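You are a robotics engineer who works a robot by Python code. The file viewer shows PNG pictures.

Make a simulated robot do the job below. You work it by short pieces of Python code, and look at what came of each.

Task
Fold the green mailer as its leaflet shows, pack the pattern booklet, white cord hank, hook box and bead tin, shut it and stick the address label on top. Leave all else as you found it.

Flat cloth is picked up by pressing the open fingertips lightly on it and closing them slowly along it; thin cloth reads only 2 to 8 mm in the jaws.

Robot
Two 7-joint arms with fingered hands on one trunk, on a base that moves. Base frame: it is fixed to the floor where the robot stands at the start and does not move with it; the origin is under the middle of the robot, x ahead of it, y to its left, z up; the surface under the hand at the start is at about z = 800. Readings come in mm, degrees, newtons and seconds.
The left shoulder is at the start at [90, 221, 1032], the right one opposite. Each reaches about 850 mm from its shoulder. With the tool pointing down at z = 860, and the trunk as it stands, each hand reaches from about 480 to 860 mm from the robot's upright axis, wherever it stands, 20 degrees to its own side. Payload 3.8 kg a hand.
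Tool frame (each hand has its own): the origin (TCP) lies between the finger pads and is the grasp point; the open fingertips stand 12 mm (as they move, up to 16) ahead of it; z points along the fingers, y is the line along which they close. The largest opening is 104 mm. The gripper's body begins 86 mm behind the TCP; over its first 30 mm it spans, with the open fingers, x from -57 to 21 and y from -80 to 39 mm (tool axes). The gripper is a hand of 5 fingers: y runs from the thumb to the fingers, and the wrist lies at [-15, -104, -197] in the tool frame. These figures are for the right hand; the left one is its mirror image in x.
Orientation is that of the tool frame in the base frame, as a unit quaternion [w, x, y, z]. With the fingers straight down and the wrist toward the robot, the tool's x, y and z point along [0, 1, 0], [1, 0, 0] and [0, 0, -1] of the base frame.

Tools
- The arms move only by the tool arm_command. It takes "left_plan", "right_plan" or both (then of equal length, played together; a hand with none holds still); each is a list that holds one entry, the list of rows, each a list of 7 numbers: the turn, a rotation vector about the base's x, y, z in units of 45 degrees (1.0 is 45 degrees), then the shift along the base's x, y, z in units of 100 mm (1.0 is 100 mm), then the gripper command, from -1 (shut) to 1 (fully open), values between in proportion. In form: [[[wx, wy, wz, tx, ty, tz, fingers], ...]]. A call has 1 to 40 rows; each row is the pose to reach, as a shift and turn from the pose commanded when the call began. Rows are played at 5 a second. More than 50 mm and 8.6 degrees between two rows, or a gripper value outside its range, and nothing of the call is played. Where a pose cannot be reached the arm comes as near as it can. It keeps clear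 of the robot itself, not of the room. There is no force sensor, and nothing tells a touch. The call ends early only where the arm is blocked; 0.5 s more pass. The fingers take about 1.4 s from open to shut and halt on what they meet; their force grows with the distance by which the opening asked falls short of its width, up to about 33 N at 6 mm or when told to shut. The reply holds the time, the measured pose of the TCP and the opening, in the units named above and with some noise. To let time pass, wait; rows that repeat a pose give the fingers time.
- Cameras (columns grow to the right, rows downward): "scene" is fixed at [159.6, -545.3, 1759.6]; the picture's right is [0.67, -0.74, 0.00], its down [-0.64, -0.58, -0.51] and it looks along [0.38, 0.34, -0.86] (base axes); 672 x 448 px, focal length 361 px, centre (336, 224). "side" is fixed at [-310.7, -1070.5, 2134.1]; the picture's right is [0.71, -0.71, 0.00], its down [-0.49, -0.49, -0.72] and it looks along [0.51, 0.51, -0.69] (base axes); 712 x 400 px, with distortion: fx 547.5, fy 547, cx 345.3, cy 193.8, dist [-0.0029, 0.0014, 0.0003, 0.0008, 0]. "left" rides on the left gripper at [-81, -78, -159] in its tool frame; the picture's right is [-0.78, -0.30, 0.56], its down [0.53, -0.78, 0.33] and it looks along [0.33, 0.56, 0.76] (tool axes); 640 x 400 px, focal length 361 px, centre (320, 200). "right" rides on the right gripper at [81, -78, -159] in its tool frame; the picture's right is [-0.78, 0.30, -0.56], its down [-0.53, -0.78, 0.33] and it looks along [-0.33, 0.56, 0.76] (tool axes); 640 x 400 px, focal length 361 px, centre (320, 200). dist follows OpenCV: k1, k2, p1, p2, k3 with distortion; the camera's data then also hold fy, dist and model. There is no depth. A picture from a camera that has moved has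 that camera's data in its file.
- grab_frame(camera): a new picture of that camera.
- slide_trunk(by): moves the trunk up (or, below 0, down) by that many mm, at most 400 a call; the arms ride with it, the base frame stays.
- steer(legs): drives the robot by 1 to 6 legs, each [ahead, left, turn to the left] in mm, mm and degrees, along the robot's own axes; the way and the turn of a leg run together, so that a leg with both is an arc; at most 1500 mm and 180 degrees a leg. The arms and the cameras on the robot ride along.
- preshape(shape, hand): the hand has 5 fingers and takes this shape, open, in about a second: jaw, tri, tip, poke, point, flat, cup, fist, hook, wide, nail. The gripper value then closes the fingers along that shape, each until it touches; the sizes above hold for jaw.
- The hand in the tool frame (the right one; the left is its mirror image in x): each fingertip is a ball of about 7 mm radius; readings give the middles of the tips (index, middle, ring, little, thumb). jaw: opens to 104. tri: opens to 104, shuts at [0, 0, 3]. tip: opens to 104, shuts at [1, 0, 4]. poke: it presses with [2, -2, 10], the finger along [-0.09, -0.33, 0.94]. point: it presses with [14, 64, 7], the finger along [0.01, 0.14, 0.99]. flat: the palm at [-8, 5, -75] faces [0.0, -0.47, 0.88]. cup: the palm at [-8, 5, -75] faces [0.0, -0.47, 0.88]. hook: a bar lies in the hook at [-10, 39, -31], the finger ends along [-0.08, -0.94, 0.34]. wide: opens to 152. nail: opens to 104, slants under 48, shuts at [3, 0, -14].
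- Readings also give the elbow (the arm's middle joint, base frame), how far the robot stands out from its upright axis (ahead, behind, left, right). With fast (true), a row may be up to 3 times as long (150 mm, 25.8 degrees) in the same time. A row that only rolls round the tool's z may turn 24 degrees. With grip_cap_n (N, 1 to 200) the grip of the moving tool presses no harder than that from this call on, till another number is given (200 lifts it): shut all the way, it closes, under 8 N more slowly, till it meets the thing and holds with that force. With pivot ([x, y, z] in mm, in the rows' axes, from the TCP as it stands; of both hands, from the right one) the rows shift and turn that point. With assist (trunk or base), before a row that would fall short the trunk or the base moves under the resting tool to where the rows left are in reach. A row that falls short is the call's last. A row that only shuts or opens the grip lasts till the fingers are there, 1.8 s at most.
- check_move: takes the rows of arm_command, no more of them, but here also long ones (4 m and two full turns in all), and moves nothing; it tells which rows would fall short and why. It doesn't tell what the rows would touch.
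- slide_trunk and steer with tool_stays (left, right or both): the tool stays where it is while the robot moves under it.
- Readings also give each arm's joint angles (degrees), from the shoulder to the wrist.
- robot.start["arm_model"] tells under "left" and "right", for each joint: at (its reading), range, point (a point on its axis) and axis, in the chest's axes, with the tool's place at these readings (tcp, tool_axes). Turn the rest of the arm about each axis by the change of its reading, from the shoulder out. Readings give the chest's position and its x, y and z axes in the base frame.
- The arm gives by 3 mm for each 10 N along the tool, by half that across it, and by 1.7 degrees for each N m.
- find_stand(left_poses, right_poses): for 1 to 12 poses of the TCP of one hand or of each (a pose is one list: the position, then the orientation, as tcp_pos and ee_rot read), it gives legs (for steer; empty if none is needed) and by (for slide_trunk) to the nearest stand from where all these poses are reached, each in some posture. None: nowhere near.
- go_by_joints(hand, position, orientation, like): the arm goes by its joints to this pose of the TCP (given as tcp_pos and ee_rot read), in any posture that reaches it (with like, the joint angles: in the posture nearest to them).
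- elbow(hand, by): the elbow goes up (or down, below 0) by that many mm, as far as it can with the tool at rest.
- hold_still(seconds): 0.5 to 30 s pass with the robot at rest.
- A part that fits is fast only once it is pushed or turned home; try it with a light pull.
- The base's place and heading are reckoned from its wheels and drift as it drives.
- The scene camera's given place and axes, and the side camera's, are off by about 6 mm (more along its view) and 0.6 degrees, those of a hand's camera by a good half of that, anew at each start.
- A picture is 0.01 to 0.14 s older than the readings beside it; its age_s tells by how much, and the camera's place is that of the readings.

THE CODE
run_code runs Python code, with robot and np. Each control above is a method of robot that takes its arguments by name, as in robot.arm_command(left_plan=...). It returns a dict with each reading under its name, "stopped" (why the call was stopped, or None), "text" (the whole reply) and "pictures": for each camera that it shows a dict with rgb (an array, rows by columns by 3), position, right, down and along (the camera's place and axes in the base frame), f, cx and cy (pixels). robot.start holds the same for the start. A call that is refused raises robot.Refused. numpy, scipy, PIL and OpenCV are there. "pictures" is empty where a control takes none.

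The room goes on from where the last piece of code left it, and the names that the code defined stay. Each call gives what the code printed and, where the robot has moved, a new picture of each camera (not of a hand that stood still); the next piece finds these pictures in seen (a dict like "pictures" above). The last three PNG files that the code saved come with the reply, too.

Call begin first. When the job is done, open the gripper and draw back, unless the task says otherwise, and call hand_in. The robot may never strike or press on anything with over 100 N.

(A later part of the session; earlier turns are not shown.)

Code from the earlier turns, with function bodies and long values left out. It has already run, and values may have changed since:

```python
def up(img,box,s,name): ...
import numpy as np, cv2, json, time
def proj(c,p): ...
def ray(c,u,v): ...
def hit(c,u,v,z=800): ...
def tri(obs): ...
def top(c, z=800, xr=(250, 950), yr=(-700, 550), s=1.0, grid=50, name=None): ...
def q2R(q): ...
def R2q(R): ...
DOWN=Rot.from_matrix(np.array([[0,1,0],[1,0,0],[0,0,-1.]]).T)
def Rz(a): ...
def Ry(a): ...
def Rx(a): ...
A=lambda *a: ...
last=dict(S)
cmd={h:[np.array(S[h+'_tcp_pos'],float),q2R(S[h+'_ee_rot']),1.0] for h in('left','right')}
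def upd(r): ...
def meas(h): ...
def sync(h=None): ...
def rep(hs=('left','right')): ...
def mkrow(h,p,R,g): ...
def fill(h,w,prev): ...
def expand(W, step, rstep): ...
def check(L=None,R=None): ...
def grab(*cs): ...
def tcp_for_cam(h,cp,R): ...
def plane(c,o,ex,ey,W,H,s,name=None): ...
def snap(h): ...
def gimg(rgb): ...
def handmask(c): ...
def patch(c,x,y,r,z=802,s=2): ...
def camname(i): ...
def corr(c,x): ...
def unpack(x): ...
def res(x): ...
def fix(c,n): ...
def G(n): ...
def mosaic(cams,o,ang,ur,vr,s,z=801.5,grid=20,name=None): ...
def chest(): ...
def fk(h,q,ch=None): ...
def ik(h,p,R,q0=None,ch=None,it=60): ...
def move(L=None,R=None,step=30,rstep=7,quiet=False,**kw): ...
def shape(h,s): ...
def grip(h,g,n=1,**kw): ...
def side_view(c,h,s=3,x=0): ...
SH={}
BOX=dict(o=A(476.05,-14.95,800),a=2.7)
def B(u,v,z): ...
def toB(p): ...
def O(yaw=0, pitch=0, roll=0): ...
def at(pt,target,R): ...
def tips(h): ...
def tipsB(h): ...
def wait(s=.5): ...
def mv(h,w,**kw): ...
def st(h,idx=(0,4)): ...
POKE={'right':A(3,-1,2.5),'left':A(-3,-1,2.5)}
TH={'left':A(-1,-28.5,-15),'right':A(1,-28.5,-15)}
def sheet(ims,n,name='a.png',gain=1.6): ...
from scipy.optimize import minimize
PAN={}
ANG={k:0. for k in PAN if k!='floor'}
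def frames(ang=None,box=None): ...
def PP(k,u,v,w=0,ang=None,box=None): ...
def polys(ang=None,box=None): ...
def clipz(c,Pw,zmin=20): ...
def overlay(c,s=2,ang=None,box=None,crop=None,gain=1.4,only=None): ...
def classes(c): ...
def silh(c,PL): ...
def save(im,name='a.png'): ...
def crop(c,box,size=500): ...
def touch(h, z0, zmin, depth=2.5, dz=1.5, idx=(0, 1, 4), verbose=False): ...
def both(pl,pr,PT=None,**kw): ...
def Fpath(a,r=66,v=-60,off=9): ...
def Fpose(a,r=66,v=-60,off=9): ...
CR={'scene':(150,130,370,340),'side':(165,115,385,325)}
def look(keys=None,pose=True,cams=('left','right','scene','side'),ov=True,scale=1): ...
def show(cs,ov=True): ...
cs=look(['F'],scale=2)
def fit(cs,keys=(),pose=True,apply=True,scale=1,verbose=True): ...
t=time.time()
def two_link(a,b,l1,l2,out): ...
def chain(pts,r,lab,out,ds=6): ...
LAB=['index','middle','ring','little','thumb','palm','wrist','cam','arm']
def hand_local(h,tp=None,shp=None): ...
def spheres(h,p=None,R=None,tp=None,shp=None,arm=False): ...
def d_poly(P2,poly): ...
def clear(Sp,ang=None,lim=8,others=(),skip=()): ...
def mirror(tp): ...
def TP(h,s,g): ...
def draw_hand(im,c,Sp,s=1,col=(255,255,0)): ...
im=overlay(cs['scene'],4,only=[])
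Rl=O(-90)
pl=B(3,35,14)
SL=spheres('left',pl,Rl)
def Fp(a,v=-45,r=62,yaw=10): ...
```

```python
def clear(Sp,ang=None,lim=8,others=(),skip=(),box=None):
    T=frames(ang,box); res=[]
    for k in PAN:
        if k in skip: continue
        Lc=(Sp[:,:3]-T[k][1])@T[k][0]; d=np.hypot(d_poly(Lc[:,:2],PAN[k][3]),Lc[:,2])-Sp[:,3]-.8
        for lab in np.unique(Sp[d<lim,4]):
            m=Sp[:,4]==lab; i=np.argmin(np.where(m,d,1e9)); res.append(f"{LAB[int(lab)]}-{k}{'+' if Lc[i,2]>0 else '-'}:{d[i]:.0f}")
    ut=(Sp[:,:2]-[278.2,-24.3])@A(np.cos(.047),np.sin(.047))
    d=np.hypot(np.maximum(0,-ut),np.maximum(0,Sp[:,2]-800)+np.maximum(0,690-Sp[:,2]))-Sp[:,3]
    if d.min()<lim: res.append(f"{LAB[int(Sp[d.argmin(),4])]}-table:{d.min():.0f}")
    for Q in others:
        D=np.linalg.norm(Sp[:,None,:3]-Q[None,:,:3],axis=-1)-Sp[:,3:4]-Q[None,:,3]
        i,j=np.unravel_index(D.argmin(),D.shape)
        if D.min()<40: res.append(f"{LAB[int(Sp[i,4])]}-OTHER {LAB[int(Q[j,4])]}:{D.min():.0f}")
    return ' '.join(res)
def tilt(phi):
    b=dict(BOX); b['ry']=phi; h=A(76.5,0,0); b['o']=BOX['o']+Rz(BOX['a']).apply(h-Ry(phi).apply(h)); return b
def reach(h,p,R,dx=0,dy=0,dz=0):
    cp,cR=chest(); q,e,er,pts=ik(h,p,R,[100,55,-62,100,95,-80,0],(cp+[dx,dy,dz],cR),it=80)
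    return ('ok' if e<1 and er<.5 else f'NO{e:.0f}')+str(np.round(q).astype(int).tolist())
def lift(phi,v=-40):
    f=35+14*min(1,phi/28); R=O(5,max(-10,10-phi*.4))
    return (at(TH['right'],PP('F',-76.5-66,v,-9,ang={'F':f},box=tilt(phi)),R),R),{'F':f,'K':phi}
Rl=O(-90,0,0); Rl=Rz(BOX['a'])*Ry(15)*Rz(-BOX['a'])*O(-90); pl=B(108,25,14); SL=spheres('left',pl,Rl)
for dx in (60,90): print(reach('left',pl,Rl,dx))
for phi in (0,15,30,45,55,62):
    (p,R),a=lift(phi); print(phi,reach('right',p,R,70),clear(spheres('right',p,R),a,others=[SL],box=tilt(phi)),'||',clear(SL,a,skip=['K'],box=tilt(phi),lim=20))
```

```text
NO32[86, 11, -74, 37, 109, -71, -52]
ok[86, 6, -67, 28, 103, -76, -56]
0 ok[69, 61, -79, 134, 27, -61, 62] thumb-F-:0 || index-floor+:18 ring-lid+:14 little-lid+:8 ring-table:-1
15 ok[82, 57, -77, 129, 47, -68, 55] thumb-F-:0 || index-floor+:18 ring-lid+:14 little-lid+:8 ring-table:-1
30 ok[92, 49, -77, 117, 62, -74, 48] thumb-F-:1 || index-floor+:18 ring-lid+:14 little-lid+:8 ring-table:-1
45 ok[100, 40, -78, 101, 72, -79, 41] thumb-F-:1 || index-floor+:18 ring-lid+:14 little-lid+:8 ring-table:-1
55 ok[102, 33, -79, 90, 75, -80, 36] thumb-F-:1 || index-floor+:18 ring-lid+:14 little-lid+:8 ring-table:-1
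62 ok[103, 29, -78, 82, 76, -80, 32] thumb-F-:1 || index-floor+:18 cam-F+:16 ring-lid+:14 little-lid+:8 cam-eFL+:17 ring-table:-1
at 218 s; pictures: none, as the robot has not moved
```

```python
def OB(yaw=0,pitch=0,lean=0,side=0):
    # lean>0: the wrist leans away from the robot (about the box's v axis); side>0: the wrist leans to the right
    return Rz(BOX['a'])*Ry(lean)*Rx(side)*Rz(yaw)*Ry(-pitch)*DOWN
Rl=OB(-88,0,8); pl=B(106,25,14); SL=spheres('left',pl,Rl)
print(reach('left',pl,Rl,100))
for phi in (0,45,55):
    (p,R),a=lift(phi); print(phi,reach('right',p,R,100),clear(spheres('right',p,R),a,others=[SL],box=tilt(phi)),'||',clear(SL,a,skip=['K'],box=tilt(phi),lim=20))
move(L=(cmd['left'][0]+[0,0,80],),R=[(cmd['right'][0]+[-10,0,10],),(cmd['right'][0]+[0,-20,100],)],quiet=True)
r=upd(robot.steer(legs=[[100,0,0]])); print(r['text'].split('clock')[0],last['robot x, y, heading']); sync()
move(L=(B(60,120,120),OB(-80)),R=(B(-60,-110,130),OB(25)))
cs=look(['F'])
```

```text
ok[81, 18, -69, 54, 97, -67, -43]
0 ok[67, 64, -80, 139, 24, -63, 65] thumb-F-:0 || index-floor+:18 ring-lid+:15 little-lid+:13 middle-table:1
45 ok[100, 43, -78, 108, 72, -80, 45] thumb-F-:1 || index-floor+:18 ring-lid+:15 little-lid+:13 middle-table:1
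55 ok[103, 37, -79, 98, 76, -81, 40] thumb-F-:1 || index-floor+:18 cam-F+:14 ring-lid+:15 little-lid+:13 cam-eFL+:15 middle-table:1
 [-184.4, 1.8, -0.3]
left p [360.   93.3 919.8] err [-0.8 -2.  -0.2] rerr [-0.1  0.2  0.2] gap 74.2 jaw J [64, 35, -39, 98, 74, -84, -20] elb [92, 375, 976]
right p [ 304.8 -159.7  931. ] err [-1.3 -1.4  1. ] rerr [ 0.1 -0.   0.2] gap 41.2 nail J [56, 55, -34, 121, 70, -79, 9] elb [21, -453, 993]
fit o [334.5 -34.9 800. ] a 15.14 {'F': 42.6}
at 223 s; pictures: scene, right, left, side, a.png
```

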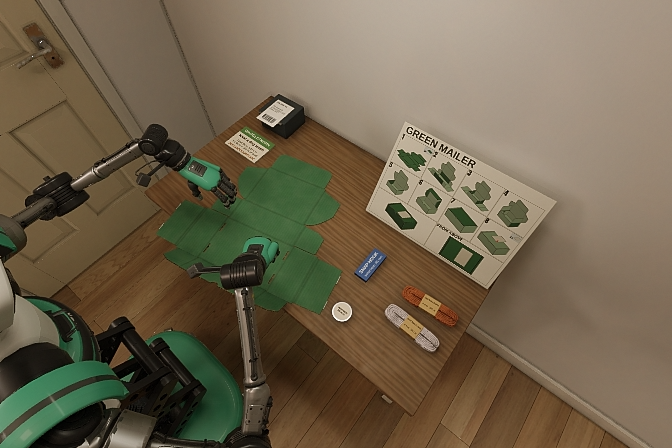

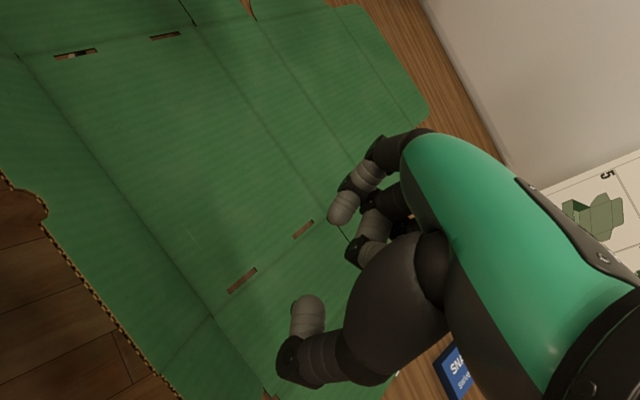

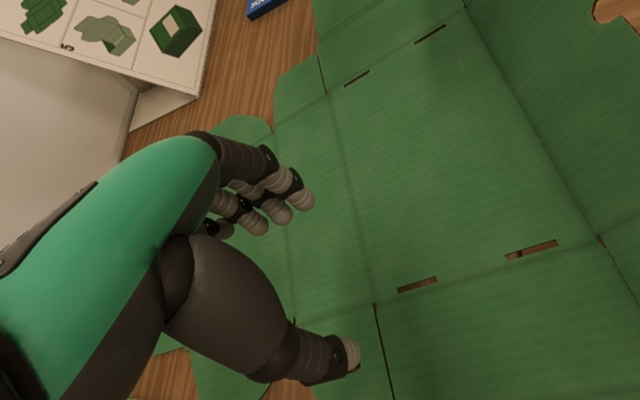

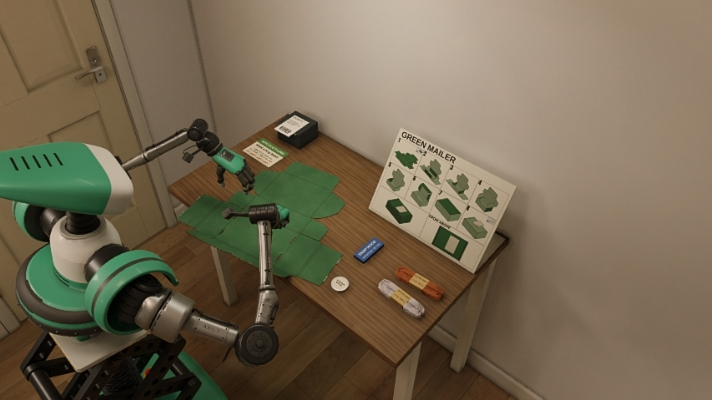

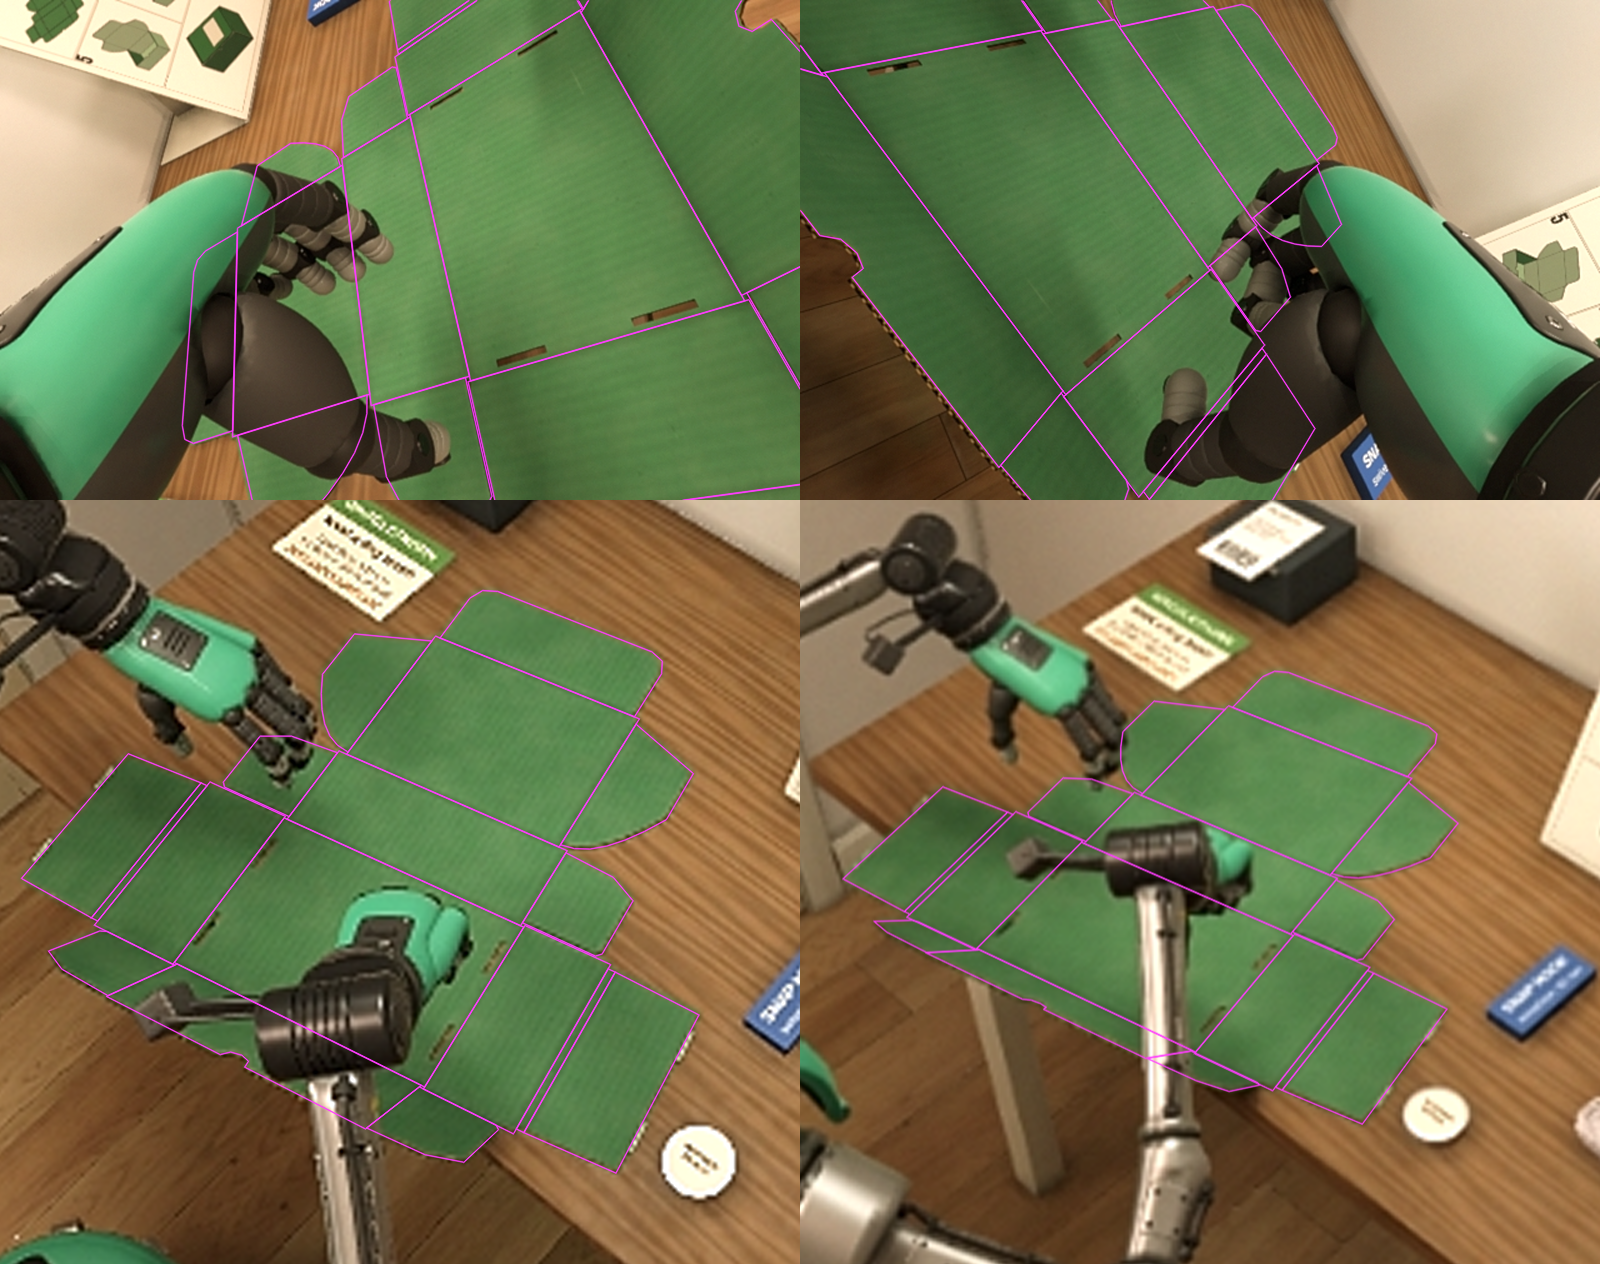

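```python
def lift(phi,v=-30,off=9):
    f=42.6+12*min(1,phi/22); R=O(8,max(-10,8-phi*.4))
    return (at(TH['right'],PP('F',-76.5-65,v,-off,ang={'F':f},box=tilt(phi)),R),R),{'F':f,'K':phi}
Rl=OB(-88,0,7)
mv('left',[(B(104,20,60),Rl),(B(104,20,20),Rl)],quiet=True); touch('left',13,4,depth=6)
p,R=lift(0,off=20)[0]
check(R=[(p+[-8,0,60],R),(p+[-8,0,0],R),lift(0)[0]])
mv('right',[(p+[-8,0,60],R),(p+[-8,0,0],R),lift(0)[0]],quiet=True); st('right')
mv('right',[lift(a)[0] for a in range(4,33,4)],quiet=True); st('right'); st('left')
cs={n:G(n) for n in ('left','right','scene','side')}
b0=dict(BOX); a0=dict(ANG); BOX.update(tilt(32)); ANG.update(lift(32)[1]); show(cs); BOX.clear(); BOX.update(b0); ANG.update(a0)
```

```text
l cmd [104.   20.    8.5] err [-1.  -1.6  7.5] rot [-0.8 -0.8 -0.1] gap 73.9 | i [-5.8, 43.4, 4.5] B[ 98.1 -25.2  12.8] | m [11.3, 43.3, 2.9] B[115.2 -24.6  12.4] | t [-0.3, -43.8, 3.5] B[100.9  62.1  12. ]
every row is in reach
right fingertips at the last pose, as now bent (base frame): [[268.0, -76.0, 845.0], [238.0, -98.0, 875.0], [241.0, -115.0, 882.0], [244.0, -127.0, 888.0], [216.0, -98.0, 839.0]]
r cmd [-100.3  -26.8   27.5] err [-0.8  0.5  1.4] rot [ 0.3 -0.   0.4] gap 41.2 | i [0.6, 28.3, -13.4] B[-75.3 -22.   46.2] | t [0.6, -29.2, -15.7] B[-132.   -30.3   40.3]
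r cmd [-39.1 -27.2 129.1] err [-0.7  0.3  1.1] rot [ 0.2 -0.1  0.1] gap 42.2 | i [0.6, 28.3, -13.4] B[-10.8 -22.2 141.3] | t [1.9, -29.3, -15.4] B[-67.7 -29.  147.9]
l cmd [104.   20.    8.5] err [-0.8 -0.6  8.3] rot [-0.8 -0.8 -0.1] gap 74.3 | i [-5.8, 43.4, 4.5] B[ 98.4 -24.3  13.6] | t [-0.3, -43.8, 3.5] B[101.1  63.1  12.8]
at 232 s; pictures: scene, right, left, side, a.png
```

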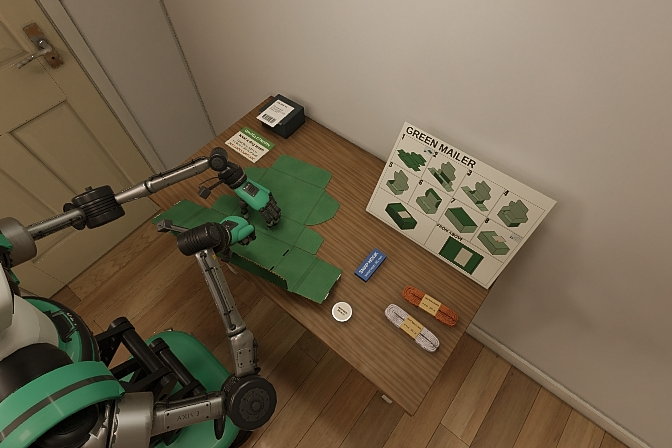

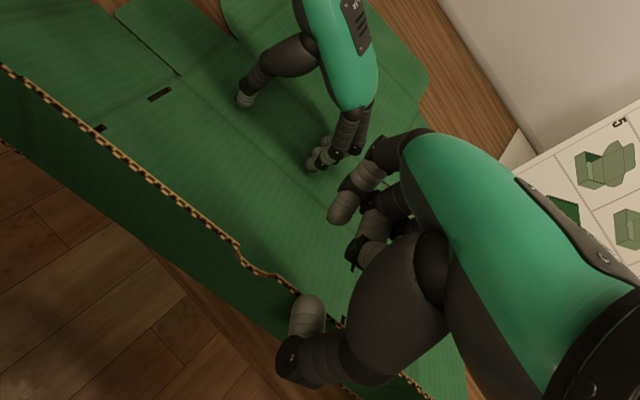

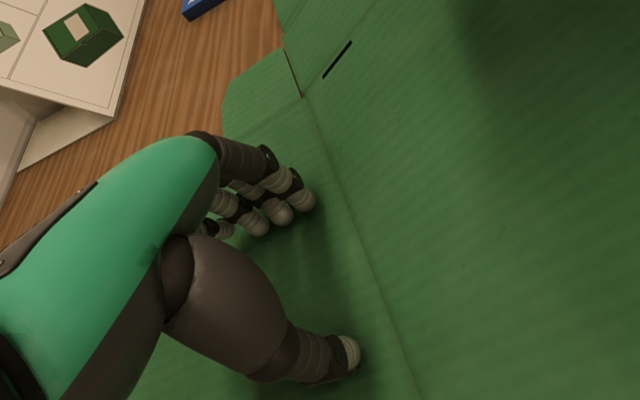

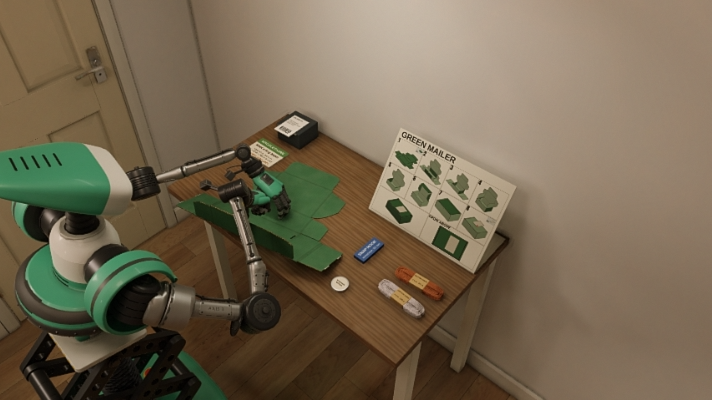

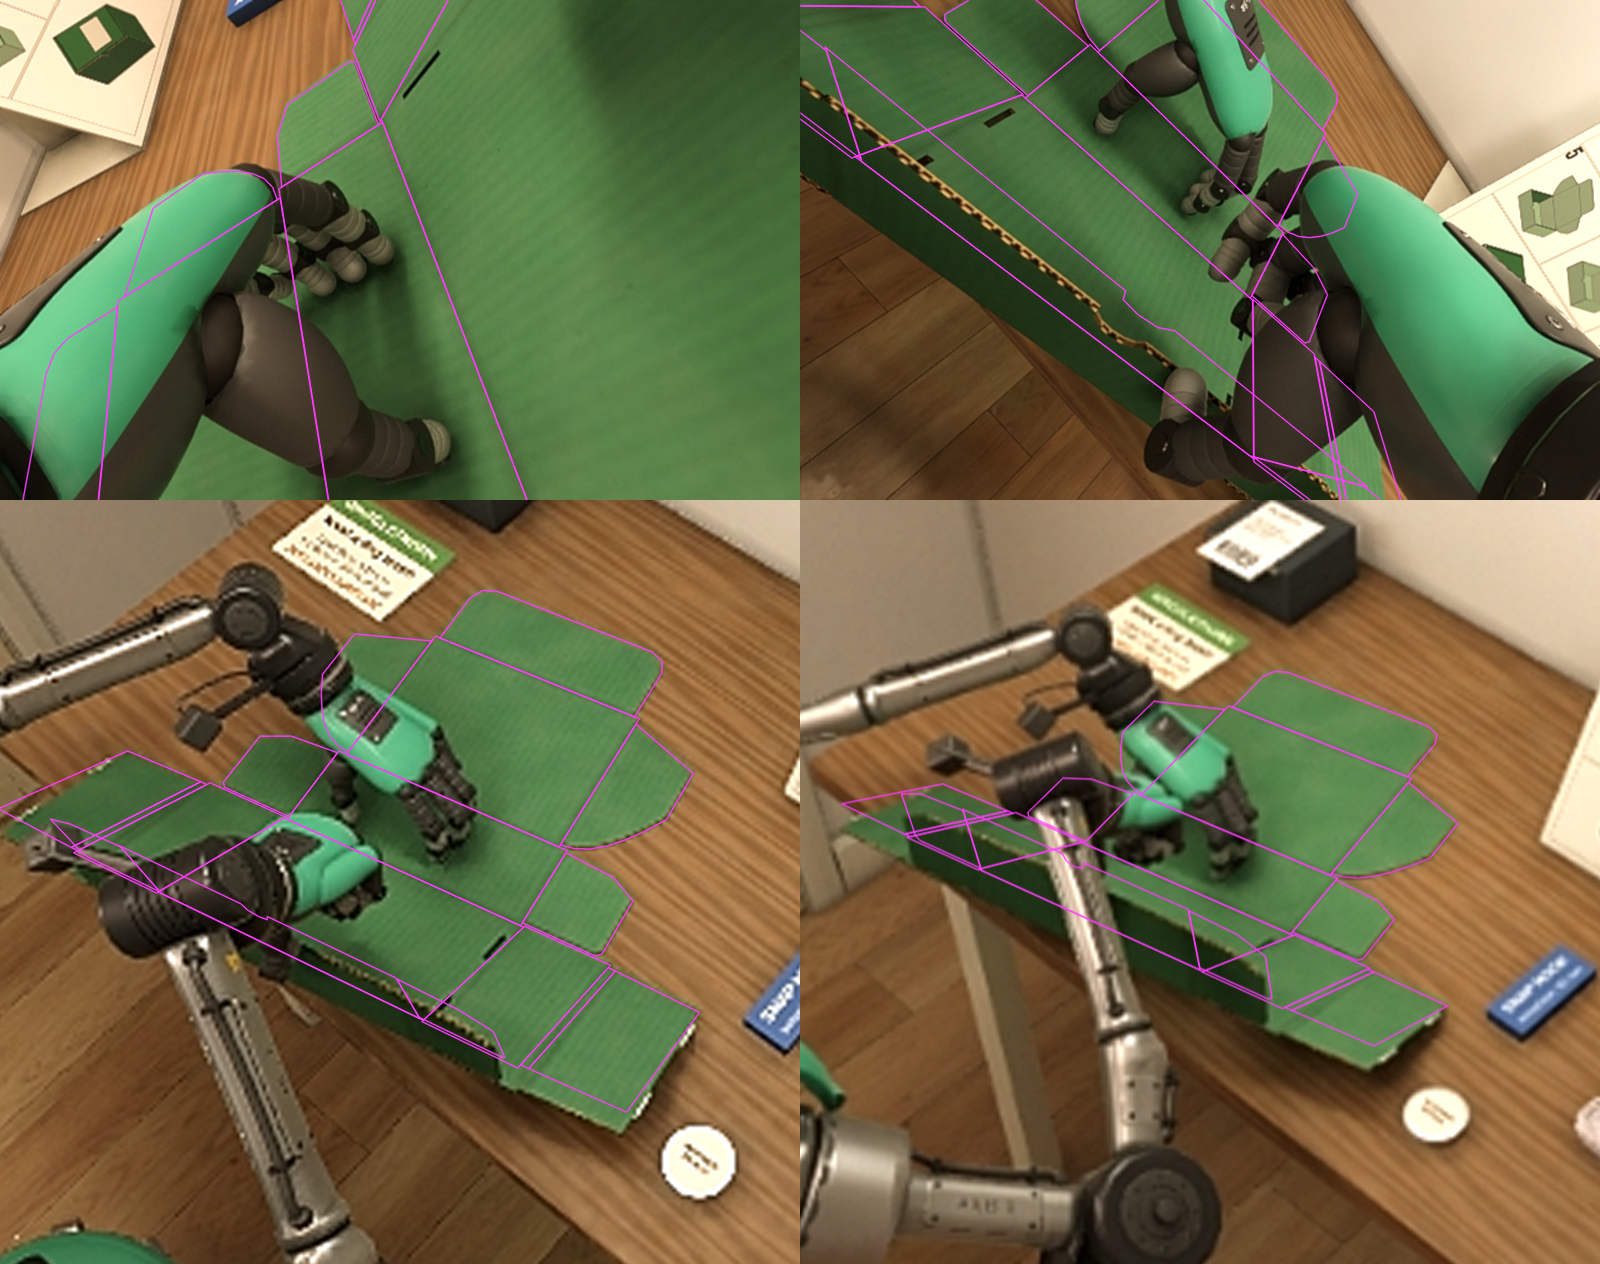

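```python
def fit_tilt(cs,phi0,keys):
    data=[]
    for c in cs:
        g,w=classes(c); data.append((c,(w.astype(np.float32)-g.astype(np.float32))*(1 if 'hand' in c else 3)))
    def mk(x):
        a={'K':x[0]}; a.update({k:x[i+1] for i,k in enumerate(keys)}); return a,tilt(x[0])
    def cost(x):
        PL=polys(*mk(x)); return sum(float(cv2.multiply(silh(c,PL),W,dtype=cv2.CV_32F).sum())/255 for c,W in data)
    x=np.array([phi0]+list(keys.values()),float); n=len(x)
    x=minimize(cost,x,method='Nelder-Mead',options=dict(initial_simplex=np.vstack([x]+[x+6*np.eye(n)[i] for i in range(n)]),xatol=.3,fatol=5)).x
    print(x.round(1)); return mk(x)
def show_with(cs,a,b):
    b0=dict(BOX); a0=dict(ANG); BOX.update(b); ANG.update(a); show(cs); BOX.clear(); BOX.update(b0); ANG.update(a0)
a,b=fit_tilt(list(cs.values()),26,{'F':60,'oL':-4,'oR':-4}); show_with(cs,a,b)
T=frames(a,b)['F']; print('thumb in F frame',(tips('right')[4]-T[1])@T[0])
```

```text
[21.9 62.4  0.4  0.9]
thumb in F frame [-166.11733033  -28.97890834    6.75778423]
at 232 s; pictures: a.png
```

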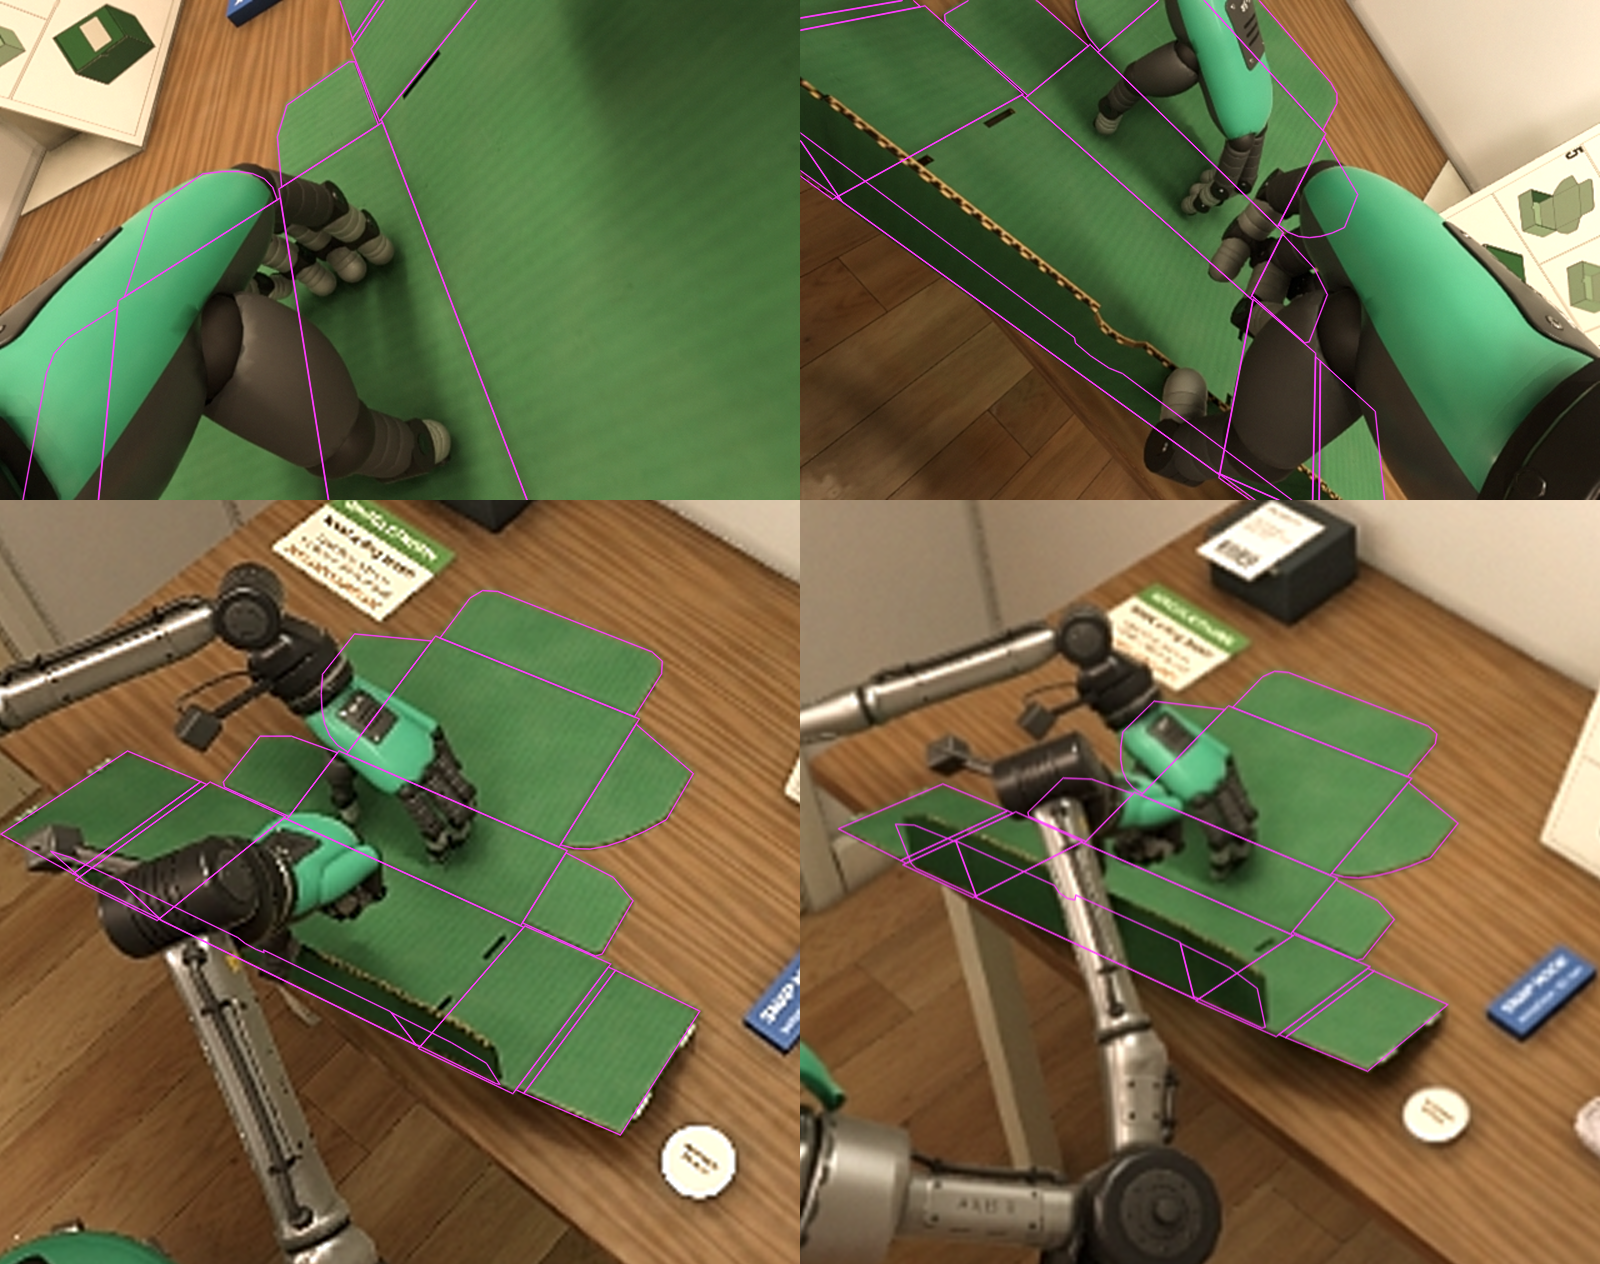

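```python
def hitv(c,u,v,vv):
    d=Rz(-BOX['a']).apply(ray(c,u,v)); o=toB(c['position']); return o+d*(vv-o[1])/d[1]
print(hitv(cs['right'],240,243,11))
def triv(obs):
    # lines parallel to v: intersect in the (u,z) plane
    Am=[];b=[]
    for c,u,v in obs:
        d=Rz(-BOX['a']).apply(ray(c,u,v))[[0,2]]; o=toB(c['position'])[[0,2]]; n=A(-d[1],d[0]);n/=np.linalg.norm(n); Am.append(n);b.append(n@o)
    return np.linalg.lstsq(np.array(Am),np.array(b),rcond=None)[0]
print(triv([(cs['right'],200,215),(cs['side'],165+(1190-800)/3.636,115+(925-500)/3.636),(cs['scene'],150+400/3.636,130+(992-500)/3.636)]))
print(triv([(cs['right'],150,252),(cs['side'],165+(1190-800)/3.636,115+(995-500)/3.636)]))
sheet([crop(cs['right'],(200,200,420,400),700),crop(cs['side'],(170,160,340,314),700)],2,gain=2.2)
```

```text
[-58.35020641  11.         137.81489491]
[-61.99059556 146.48749137]
[-70.06207835  66.18872692]
Traceback (most recent call last):
  File "code39", line 13, in <module>
    sheet([crop(cs['right'],(200,200,420,400),700),crop(cs['side'],(170,160,340,314),700)],2,gain=2.2)
    ~~~~~^^^^^^^^^^^^^^^^^^^^^^^^^^^^^^^^^^^^^^^^^^^^^^^^^^^^^^^^^^^^^^^^^^^^^^^^^^^^^^^^^^^^^^^^^^^^^
  File "code17", line 11, in sheet
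    Image.fromarray(np.vstack([np.hstack(ims[i:i+n]) for i in range(0,len(ims),n)])).save(name)
                               ~~~~~~~~~^^^^^^^^^^^^
ValueError: all the input array dimensions except for the concatenation axis must match exactly, but along dimension 0, the array at index 0 has size 636 and the array at index 1 has size 634
at 232 s; pictures: none, as the robot has not moved
```

```python
mv('right',[lift(a)[0] for a in range(28,-1,-4)],quiet=True)
mv('right',[(cmd['right'][0]+[-12,-3,5],),(cmd['right'][0]+[-8,-3,70],)],quiet=True)
ANG['F']=55
cs={n:G(n) for n in ('left','right','scene','side')}
a,b=fit_tilt(list(cs.values()),3,{'F':55}); show_with(cs,a,b)
```

```text
[ 0.7 49.3]
at 235 s; pictures: scene, right, side, a.png
```

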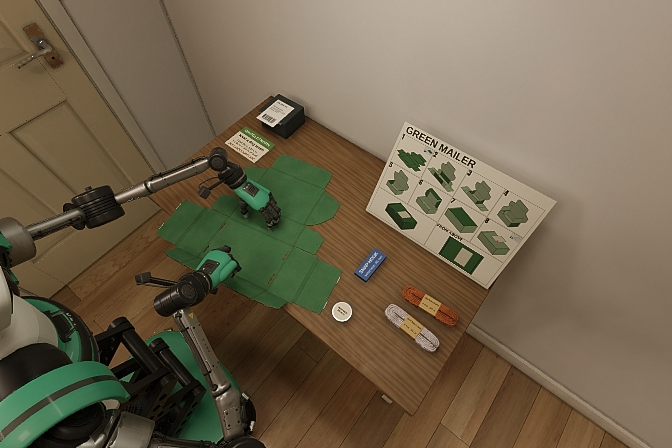

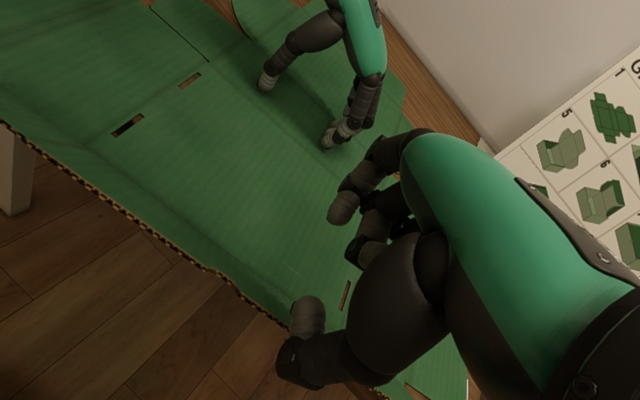

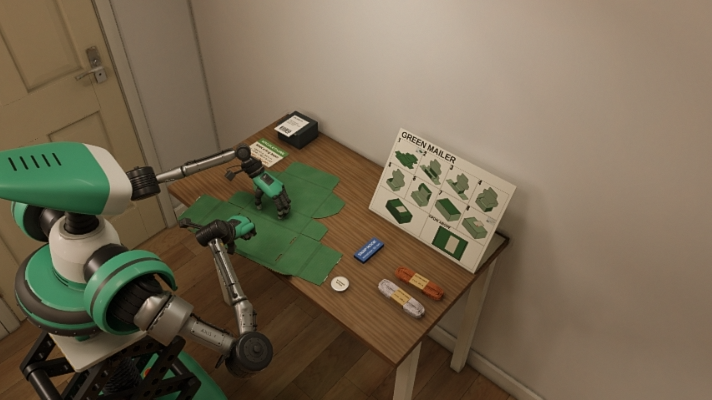

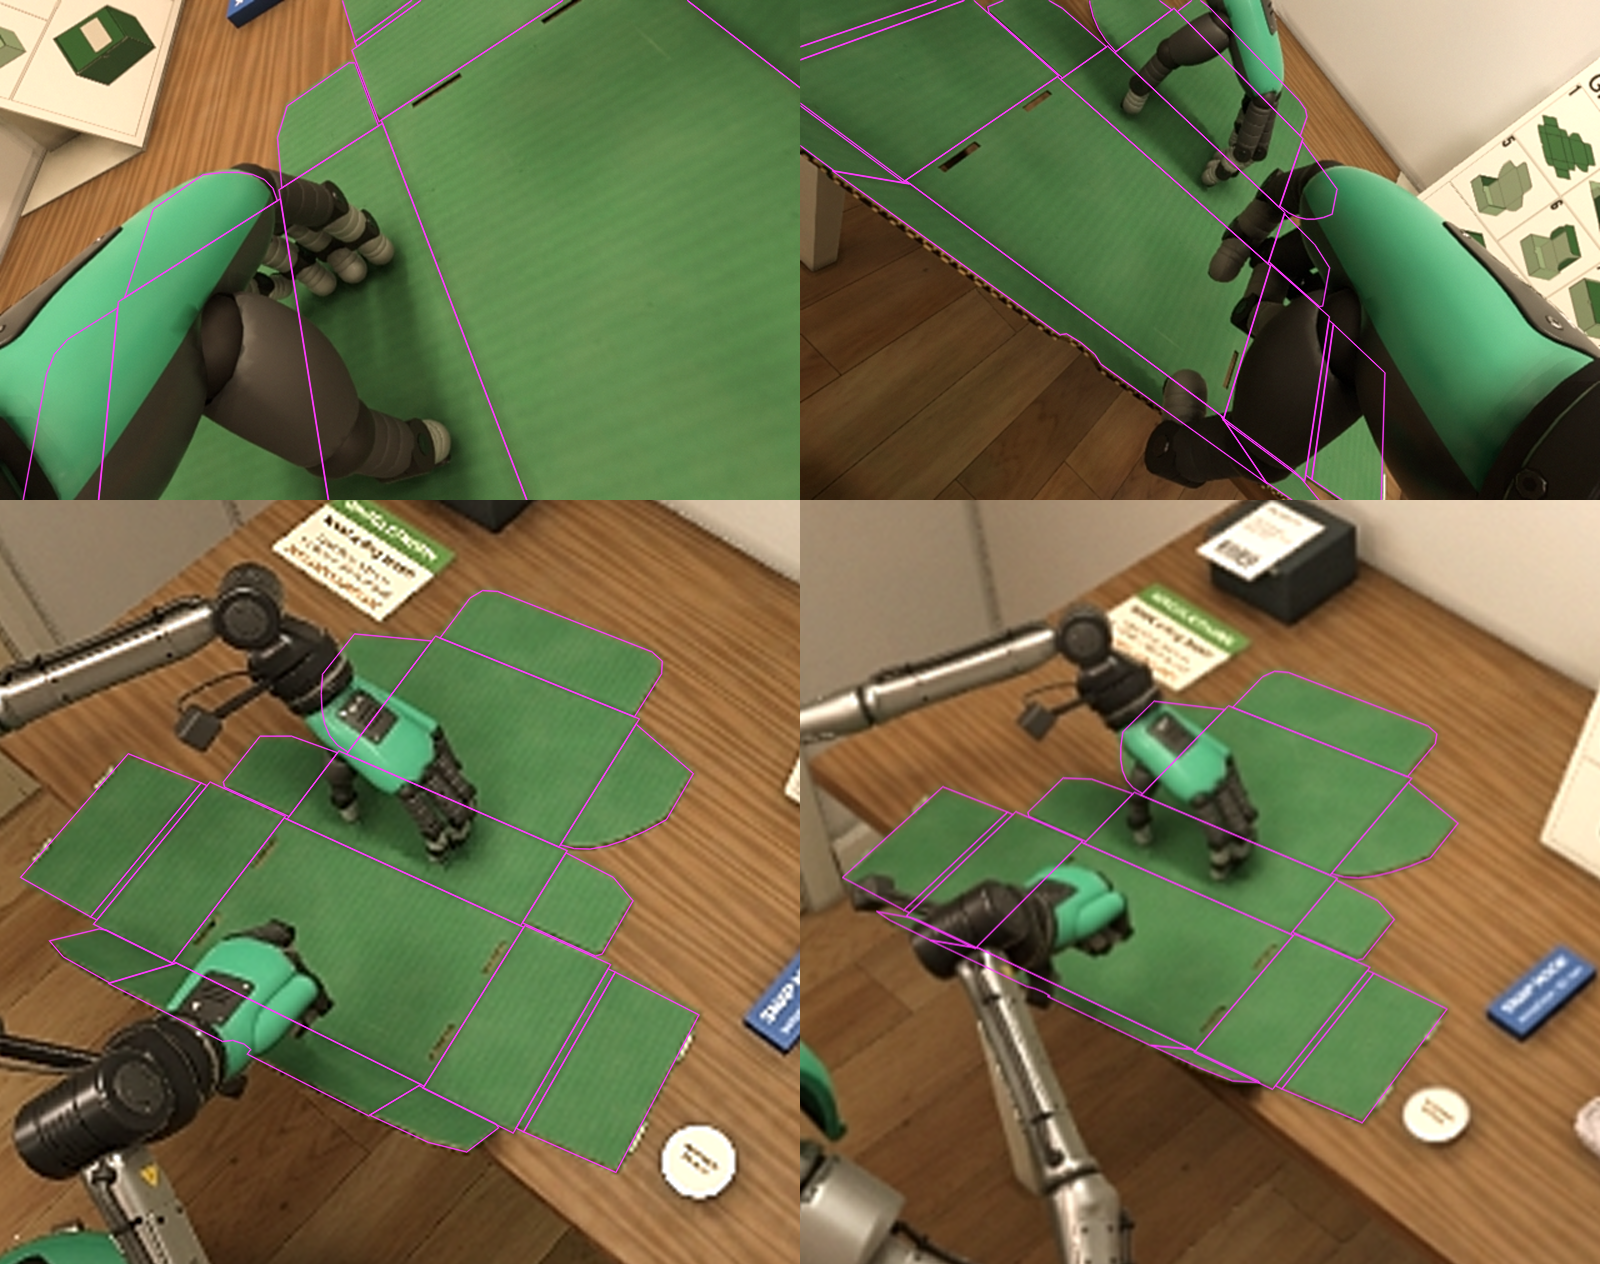

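```python
ANG['F']=49.3; ANG['K']=0
def gpose(phi,f,r=57,v=-35,mis=0):
    R=OB(0,90-phi-f+mis); return (PP('F',-76.5-r,v,0,ang={'F':f},box=tilt(phi)),R)
SL=spheres('left')
path=[(0,49.3,-8),(10,51,-6),(20,53,-4),(30,55,0),(40,56,3),(50,56,6),(58,56,9)]
for phi,f,mis in path:
    p,R=gpose(phi,f,mis=mis); a={'F':f,'K':phi}
    print(phi,reach('right',p,R),clear(spheres('right',p,R,TP('right','jaw',-1),'jaw'),a,others=[SL],box=tilt(phi),skip=['F']),'||',clear(SL,a,skip=['K','lid'],box=tilt(phi),lim=15))
mv('right',(cmd['right'][0]+[0,0,25],),quiet=True)
shape('right','jaw'); grip('right',-.2,1)
p,R=gpose(0,49.3,mis=-8)
pre=gpose(0,49.3,r=105,mis=-8)[0]
check(R=[(pre,R),(p,R)])
```

```text
0 NO22[45, 67, -75, 144, -21, -63, 83]  || thumb-table:5
10 NO28[63, 65, -75, 144, 8, -69, 75]  || thumb-table:5
20 ok[81, 60, -77, 141, 35, -74, 69]  || thumb-table:5
30 ok[91, 54, -77, 132, 52, -77, 63]  || thumb-table:5
40 ok[99, 47, -78, 119, 65, -80, 57]  || thumb-table:5
50 ok[104, 40, -80, 105, 75, -83, 50]  || cam-F+:13 thumb-table:5
58 ok[107, 33, -82, 93, 80, -85, 44]  || cam-F+:-11 cam-eFL+:-6 thumb-table:5
right hand would fall short: row 1, 2 (row 1: joint 4 at its end (1 is at the shoulder); short by 54.0 mm and 24.0 degrees; the last pose is in reach with the trunk moved by 50.0 mm; with assist the robot looks for a place from which the rows are in reach)
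right fingertips at the last pose, as now bent (base frame): [[256.0, -86.0, 857.0], [260.0, -102.0, 857.0], [264.0, -118.0, 861.0], [264.0, -135.0, 872.0], [212.0, -104.0, 828.0]]
at 238 s; pictures: scene, right, side
```

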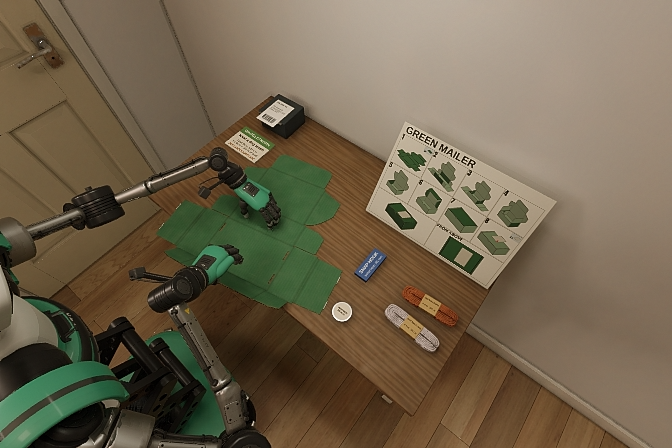

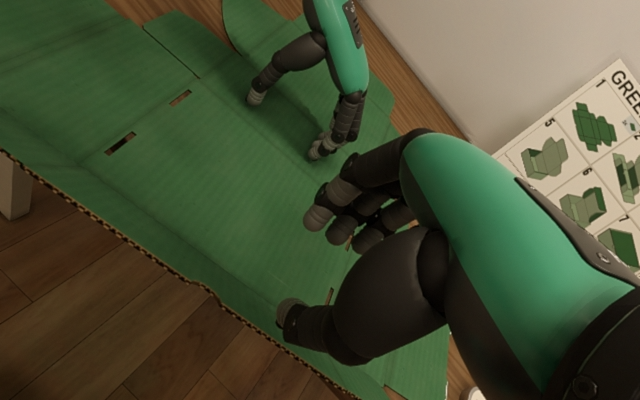

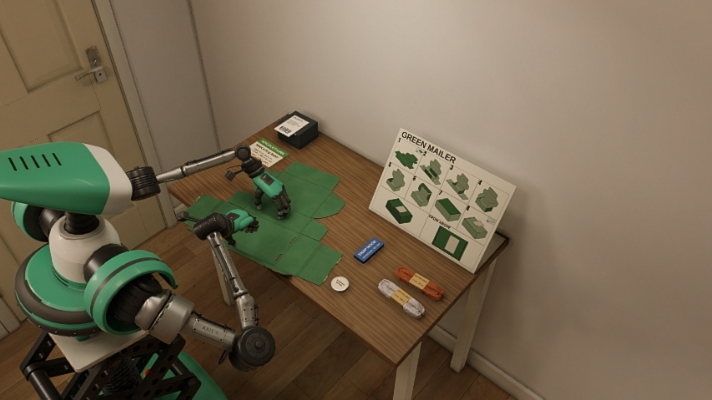

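```python
path=[(0,60,-15),(10,58,-10),(20,56,-5),(30,55,0),(40,55,3),(46,54,5),(52,52,7)]
for phi,f,mis in path:
    p,R=gpose(phi,f,mis=mis); a={'F':f,'K':phi}
    print(phi,reach('right',p,R),clear(spheres('right',p,R,TP('right','jaw',-1),'jaw'),a,others=[SL],box=tilt(phi),skip=['F']),'||',clear(SL,a,skip=['K','lid'],box=tilt(phi),lim=15))
grip('right',.2,1)
p,R=gpose(0,60,mis=-15)
for dz in (50,25,0): print(clear(spheres('right',p+[0,0,dz],R),lim=15))
r=check(R=[(p+[0,0,50],R),(p,R)])
if 'every row' in r['text']:
    mv('right',[(p+[0,0,50],R),(p,R)],quiet=True)
    grip('right',-1,1,grip_cap_n=20); st('right',(0,1,2,4))
    cs=look()
```

```text
0 ok[68, 63, -80, 144, 17, -70, 73]  || thumb-table:5
10 ok[76, 61, -78, 142, 30, -73, 70]  || thumb-table:5
20 ok[84, 58, -78, 138, 41, -75, 67]  || thumb-table:5
30 ok[91, 54, -77, 132, 52, -77, 63]  || thumb-table:5
40 ok[98, 48, -78, 120, 64, -80, 57]  || thumb-table:5
46 ok[101, 44, -79, 113, 69, -81, 54]  || thumb-table:5
52 ok[103, 41, -79, 107, 72, -82, 51]  || cam-F+:12 cam-eFL+:14 thumb-table:5

thumb-F-:5
thumb-F-:10
right hand would fall short: row 1, 2 (row 1: joint 4 at its end (1 is at the shoulder); short by 17.0 mm and 8.0 degrees; another posture of the arm reaches the last pose; with assist the robot looks for a place from which the rows are in reach)
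right fingertips at the last pose, as now bent (base frame): [[277.0, -80.0, 858.0], [281.0, -97.0, 858.0], [285.0, -112.0, 862.0], [288.0, -128.0, 874.0], [206.0, -105.0, 838.0]]
at 239 s; pictures: scene, right, side
```

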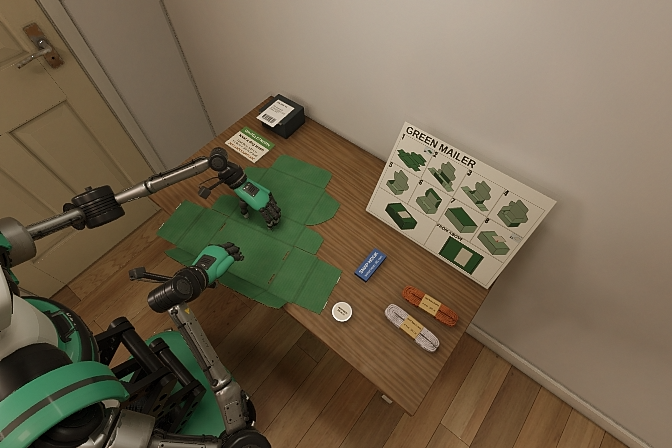

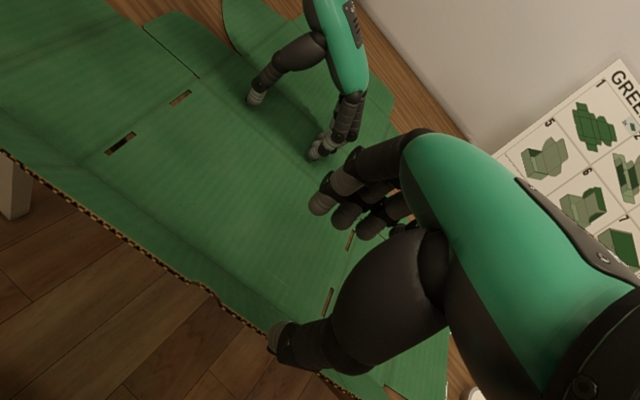

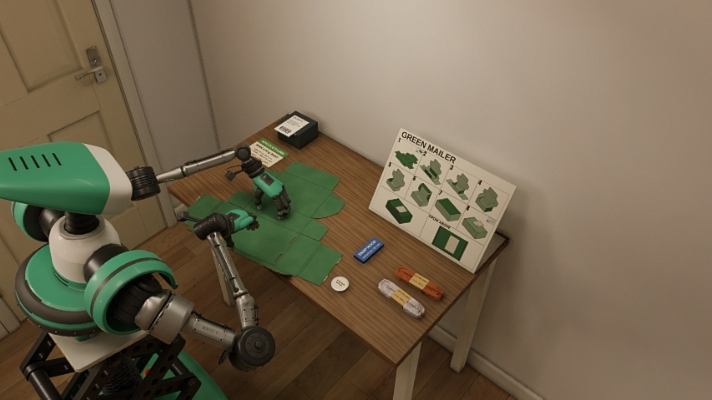

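```python
mv('left',(cmd['left'][0]+[0,0,30],),quiet=True)
r=upd(robot.steer(legs=[[-35,0,0]])); print(r['text'].split('clock')[0],last['robot x, y, heading']); sync()
Rl=OB(-86,0,6)
mv('left',[(B(102,20,35),Rl),(B(102,20,18),Rl)],quiet=True); touch('left',13,4,depth=6); rep(['left'])
p,R=gpose(0,60,mis=-15)
r=check(R=[(p+[0,0,45],R),(p,R)])
if 'every row' in r['text']:
    mv('right',[(p+[0,0,45],R),(p,R)],quiet=True)
    grip('right',-1,1,grip_cap_n=20); st('right',(0,1,2,4))
    cs=look()
```

```text
[-223.0, 1.3, -0.2]
l cmd [102.   20.    8.5] err [-1.6 -0.1  6.5] rot [-0.7 -0.7  0. ] gap 73.9 | i [-5.8, 43.4, 4.5] B[ 97.2 -23.8  11.4] | m [11.3, 43.3, 2.4] B[114.4 -22.5  11.9] | t [-0.3, -43.8, 3.5] B[96.7 63.6 11.2]
left p [426.2  10.6 815. ] err [-1.6 -0.5  6.5] rerr [-0.7 -0.7  0. ] gap 73.9 jaw J [76, 6, -44, 42, 73, -74, -49] elb [115, 231, 997]
every row is in reach
right fingertips at the last pose, as now bent (base frame): [[274.0, -80.0, 857.0], [279.0, -96.0, 858.0], [283.0, -111.0, 862.0], [286.0, -127.0, 874.0], [204.0, -105.0, 838.0]]
r cmd [-105.   -35.    50.4] err [-2.8  2.6  3.7] rot [-0.2 -0.4  0.2] gap 1.2 | i [4.0, 4.0, 3.9] B[-102.9  -28.4   51.4] | m [-12.5, 5.2, 2.6] B[-102.1  -44.9   53. ] | r [-27.0, 2.6, 1.5] B[-104.8  -59.4   53.5] | t [-0.1, -9.4, 1.5] B[-116.5  -32.6   50.2]
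at 250 s; pictures: scene, right, side, a.png
```

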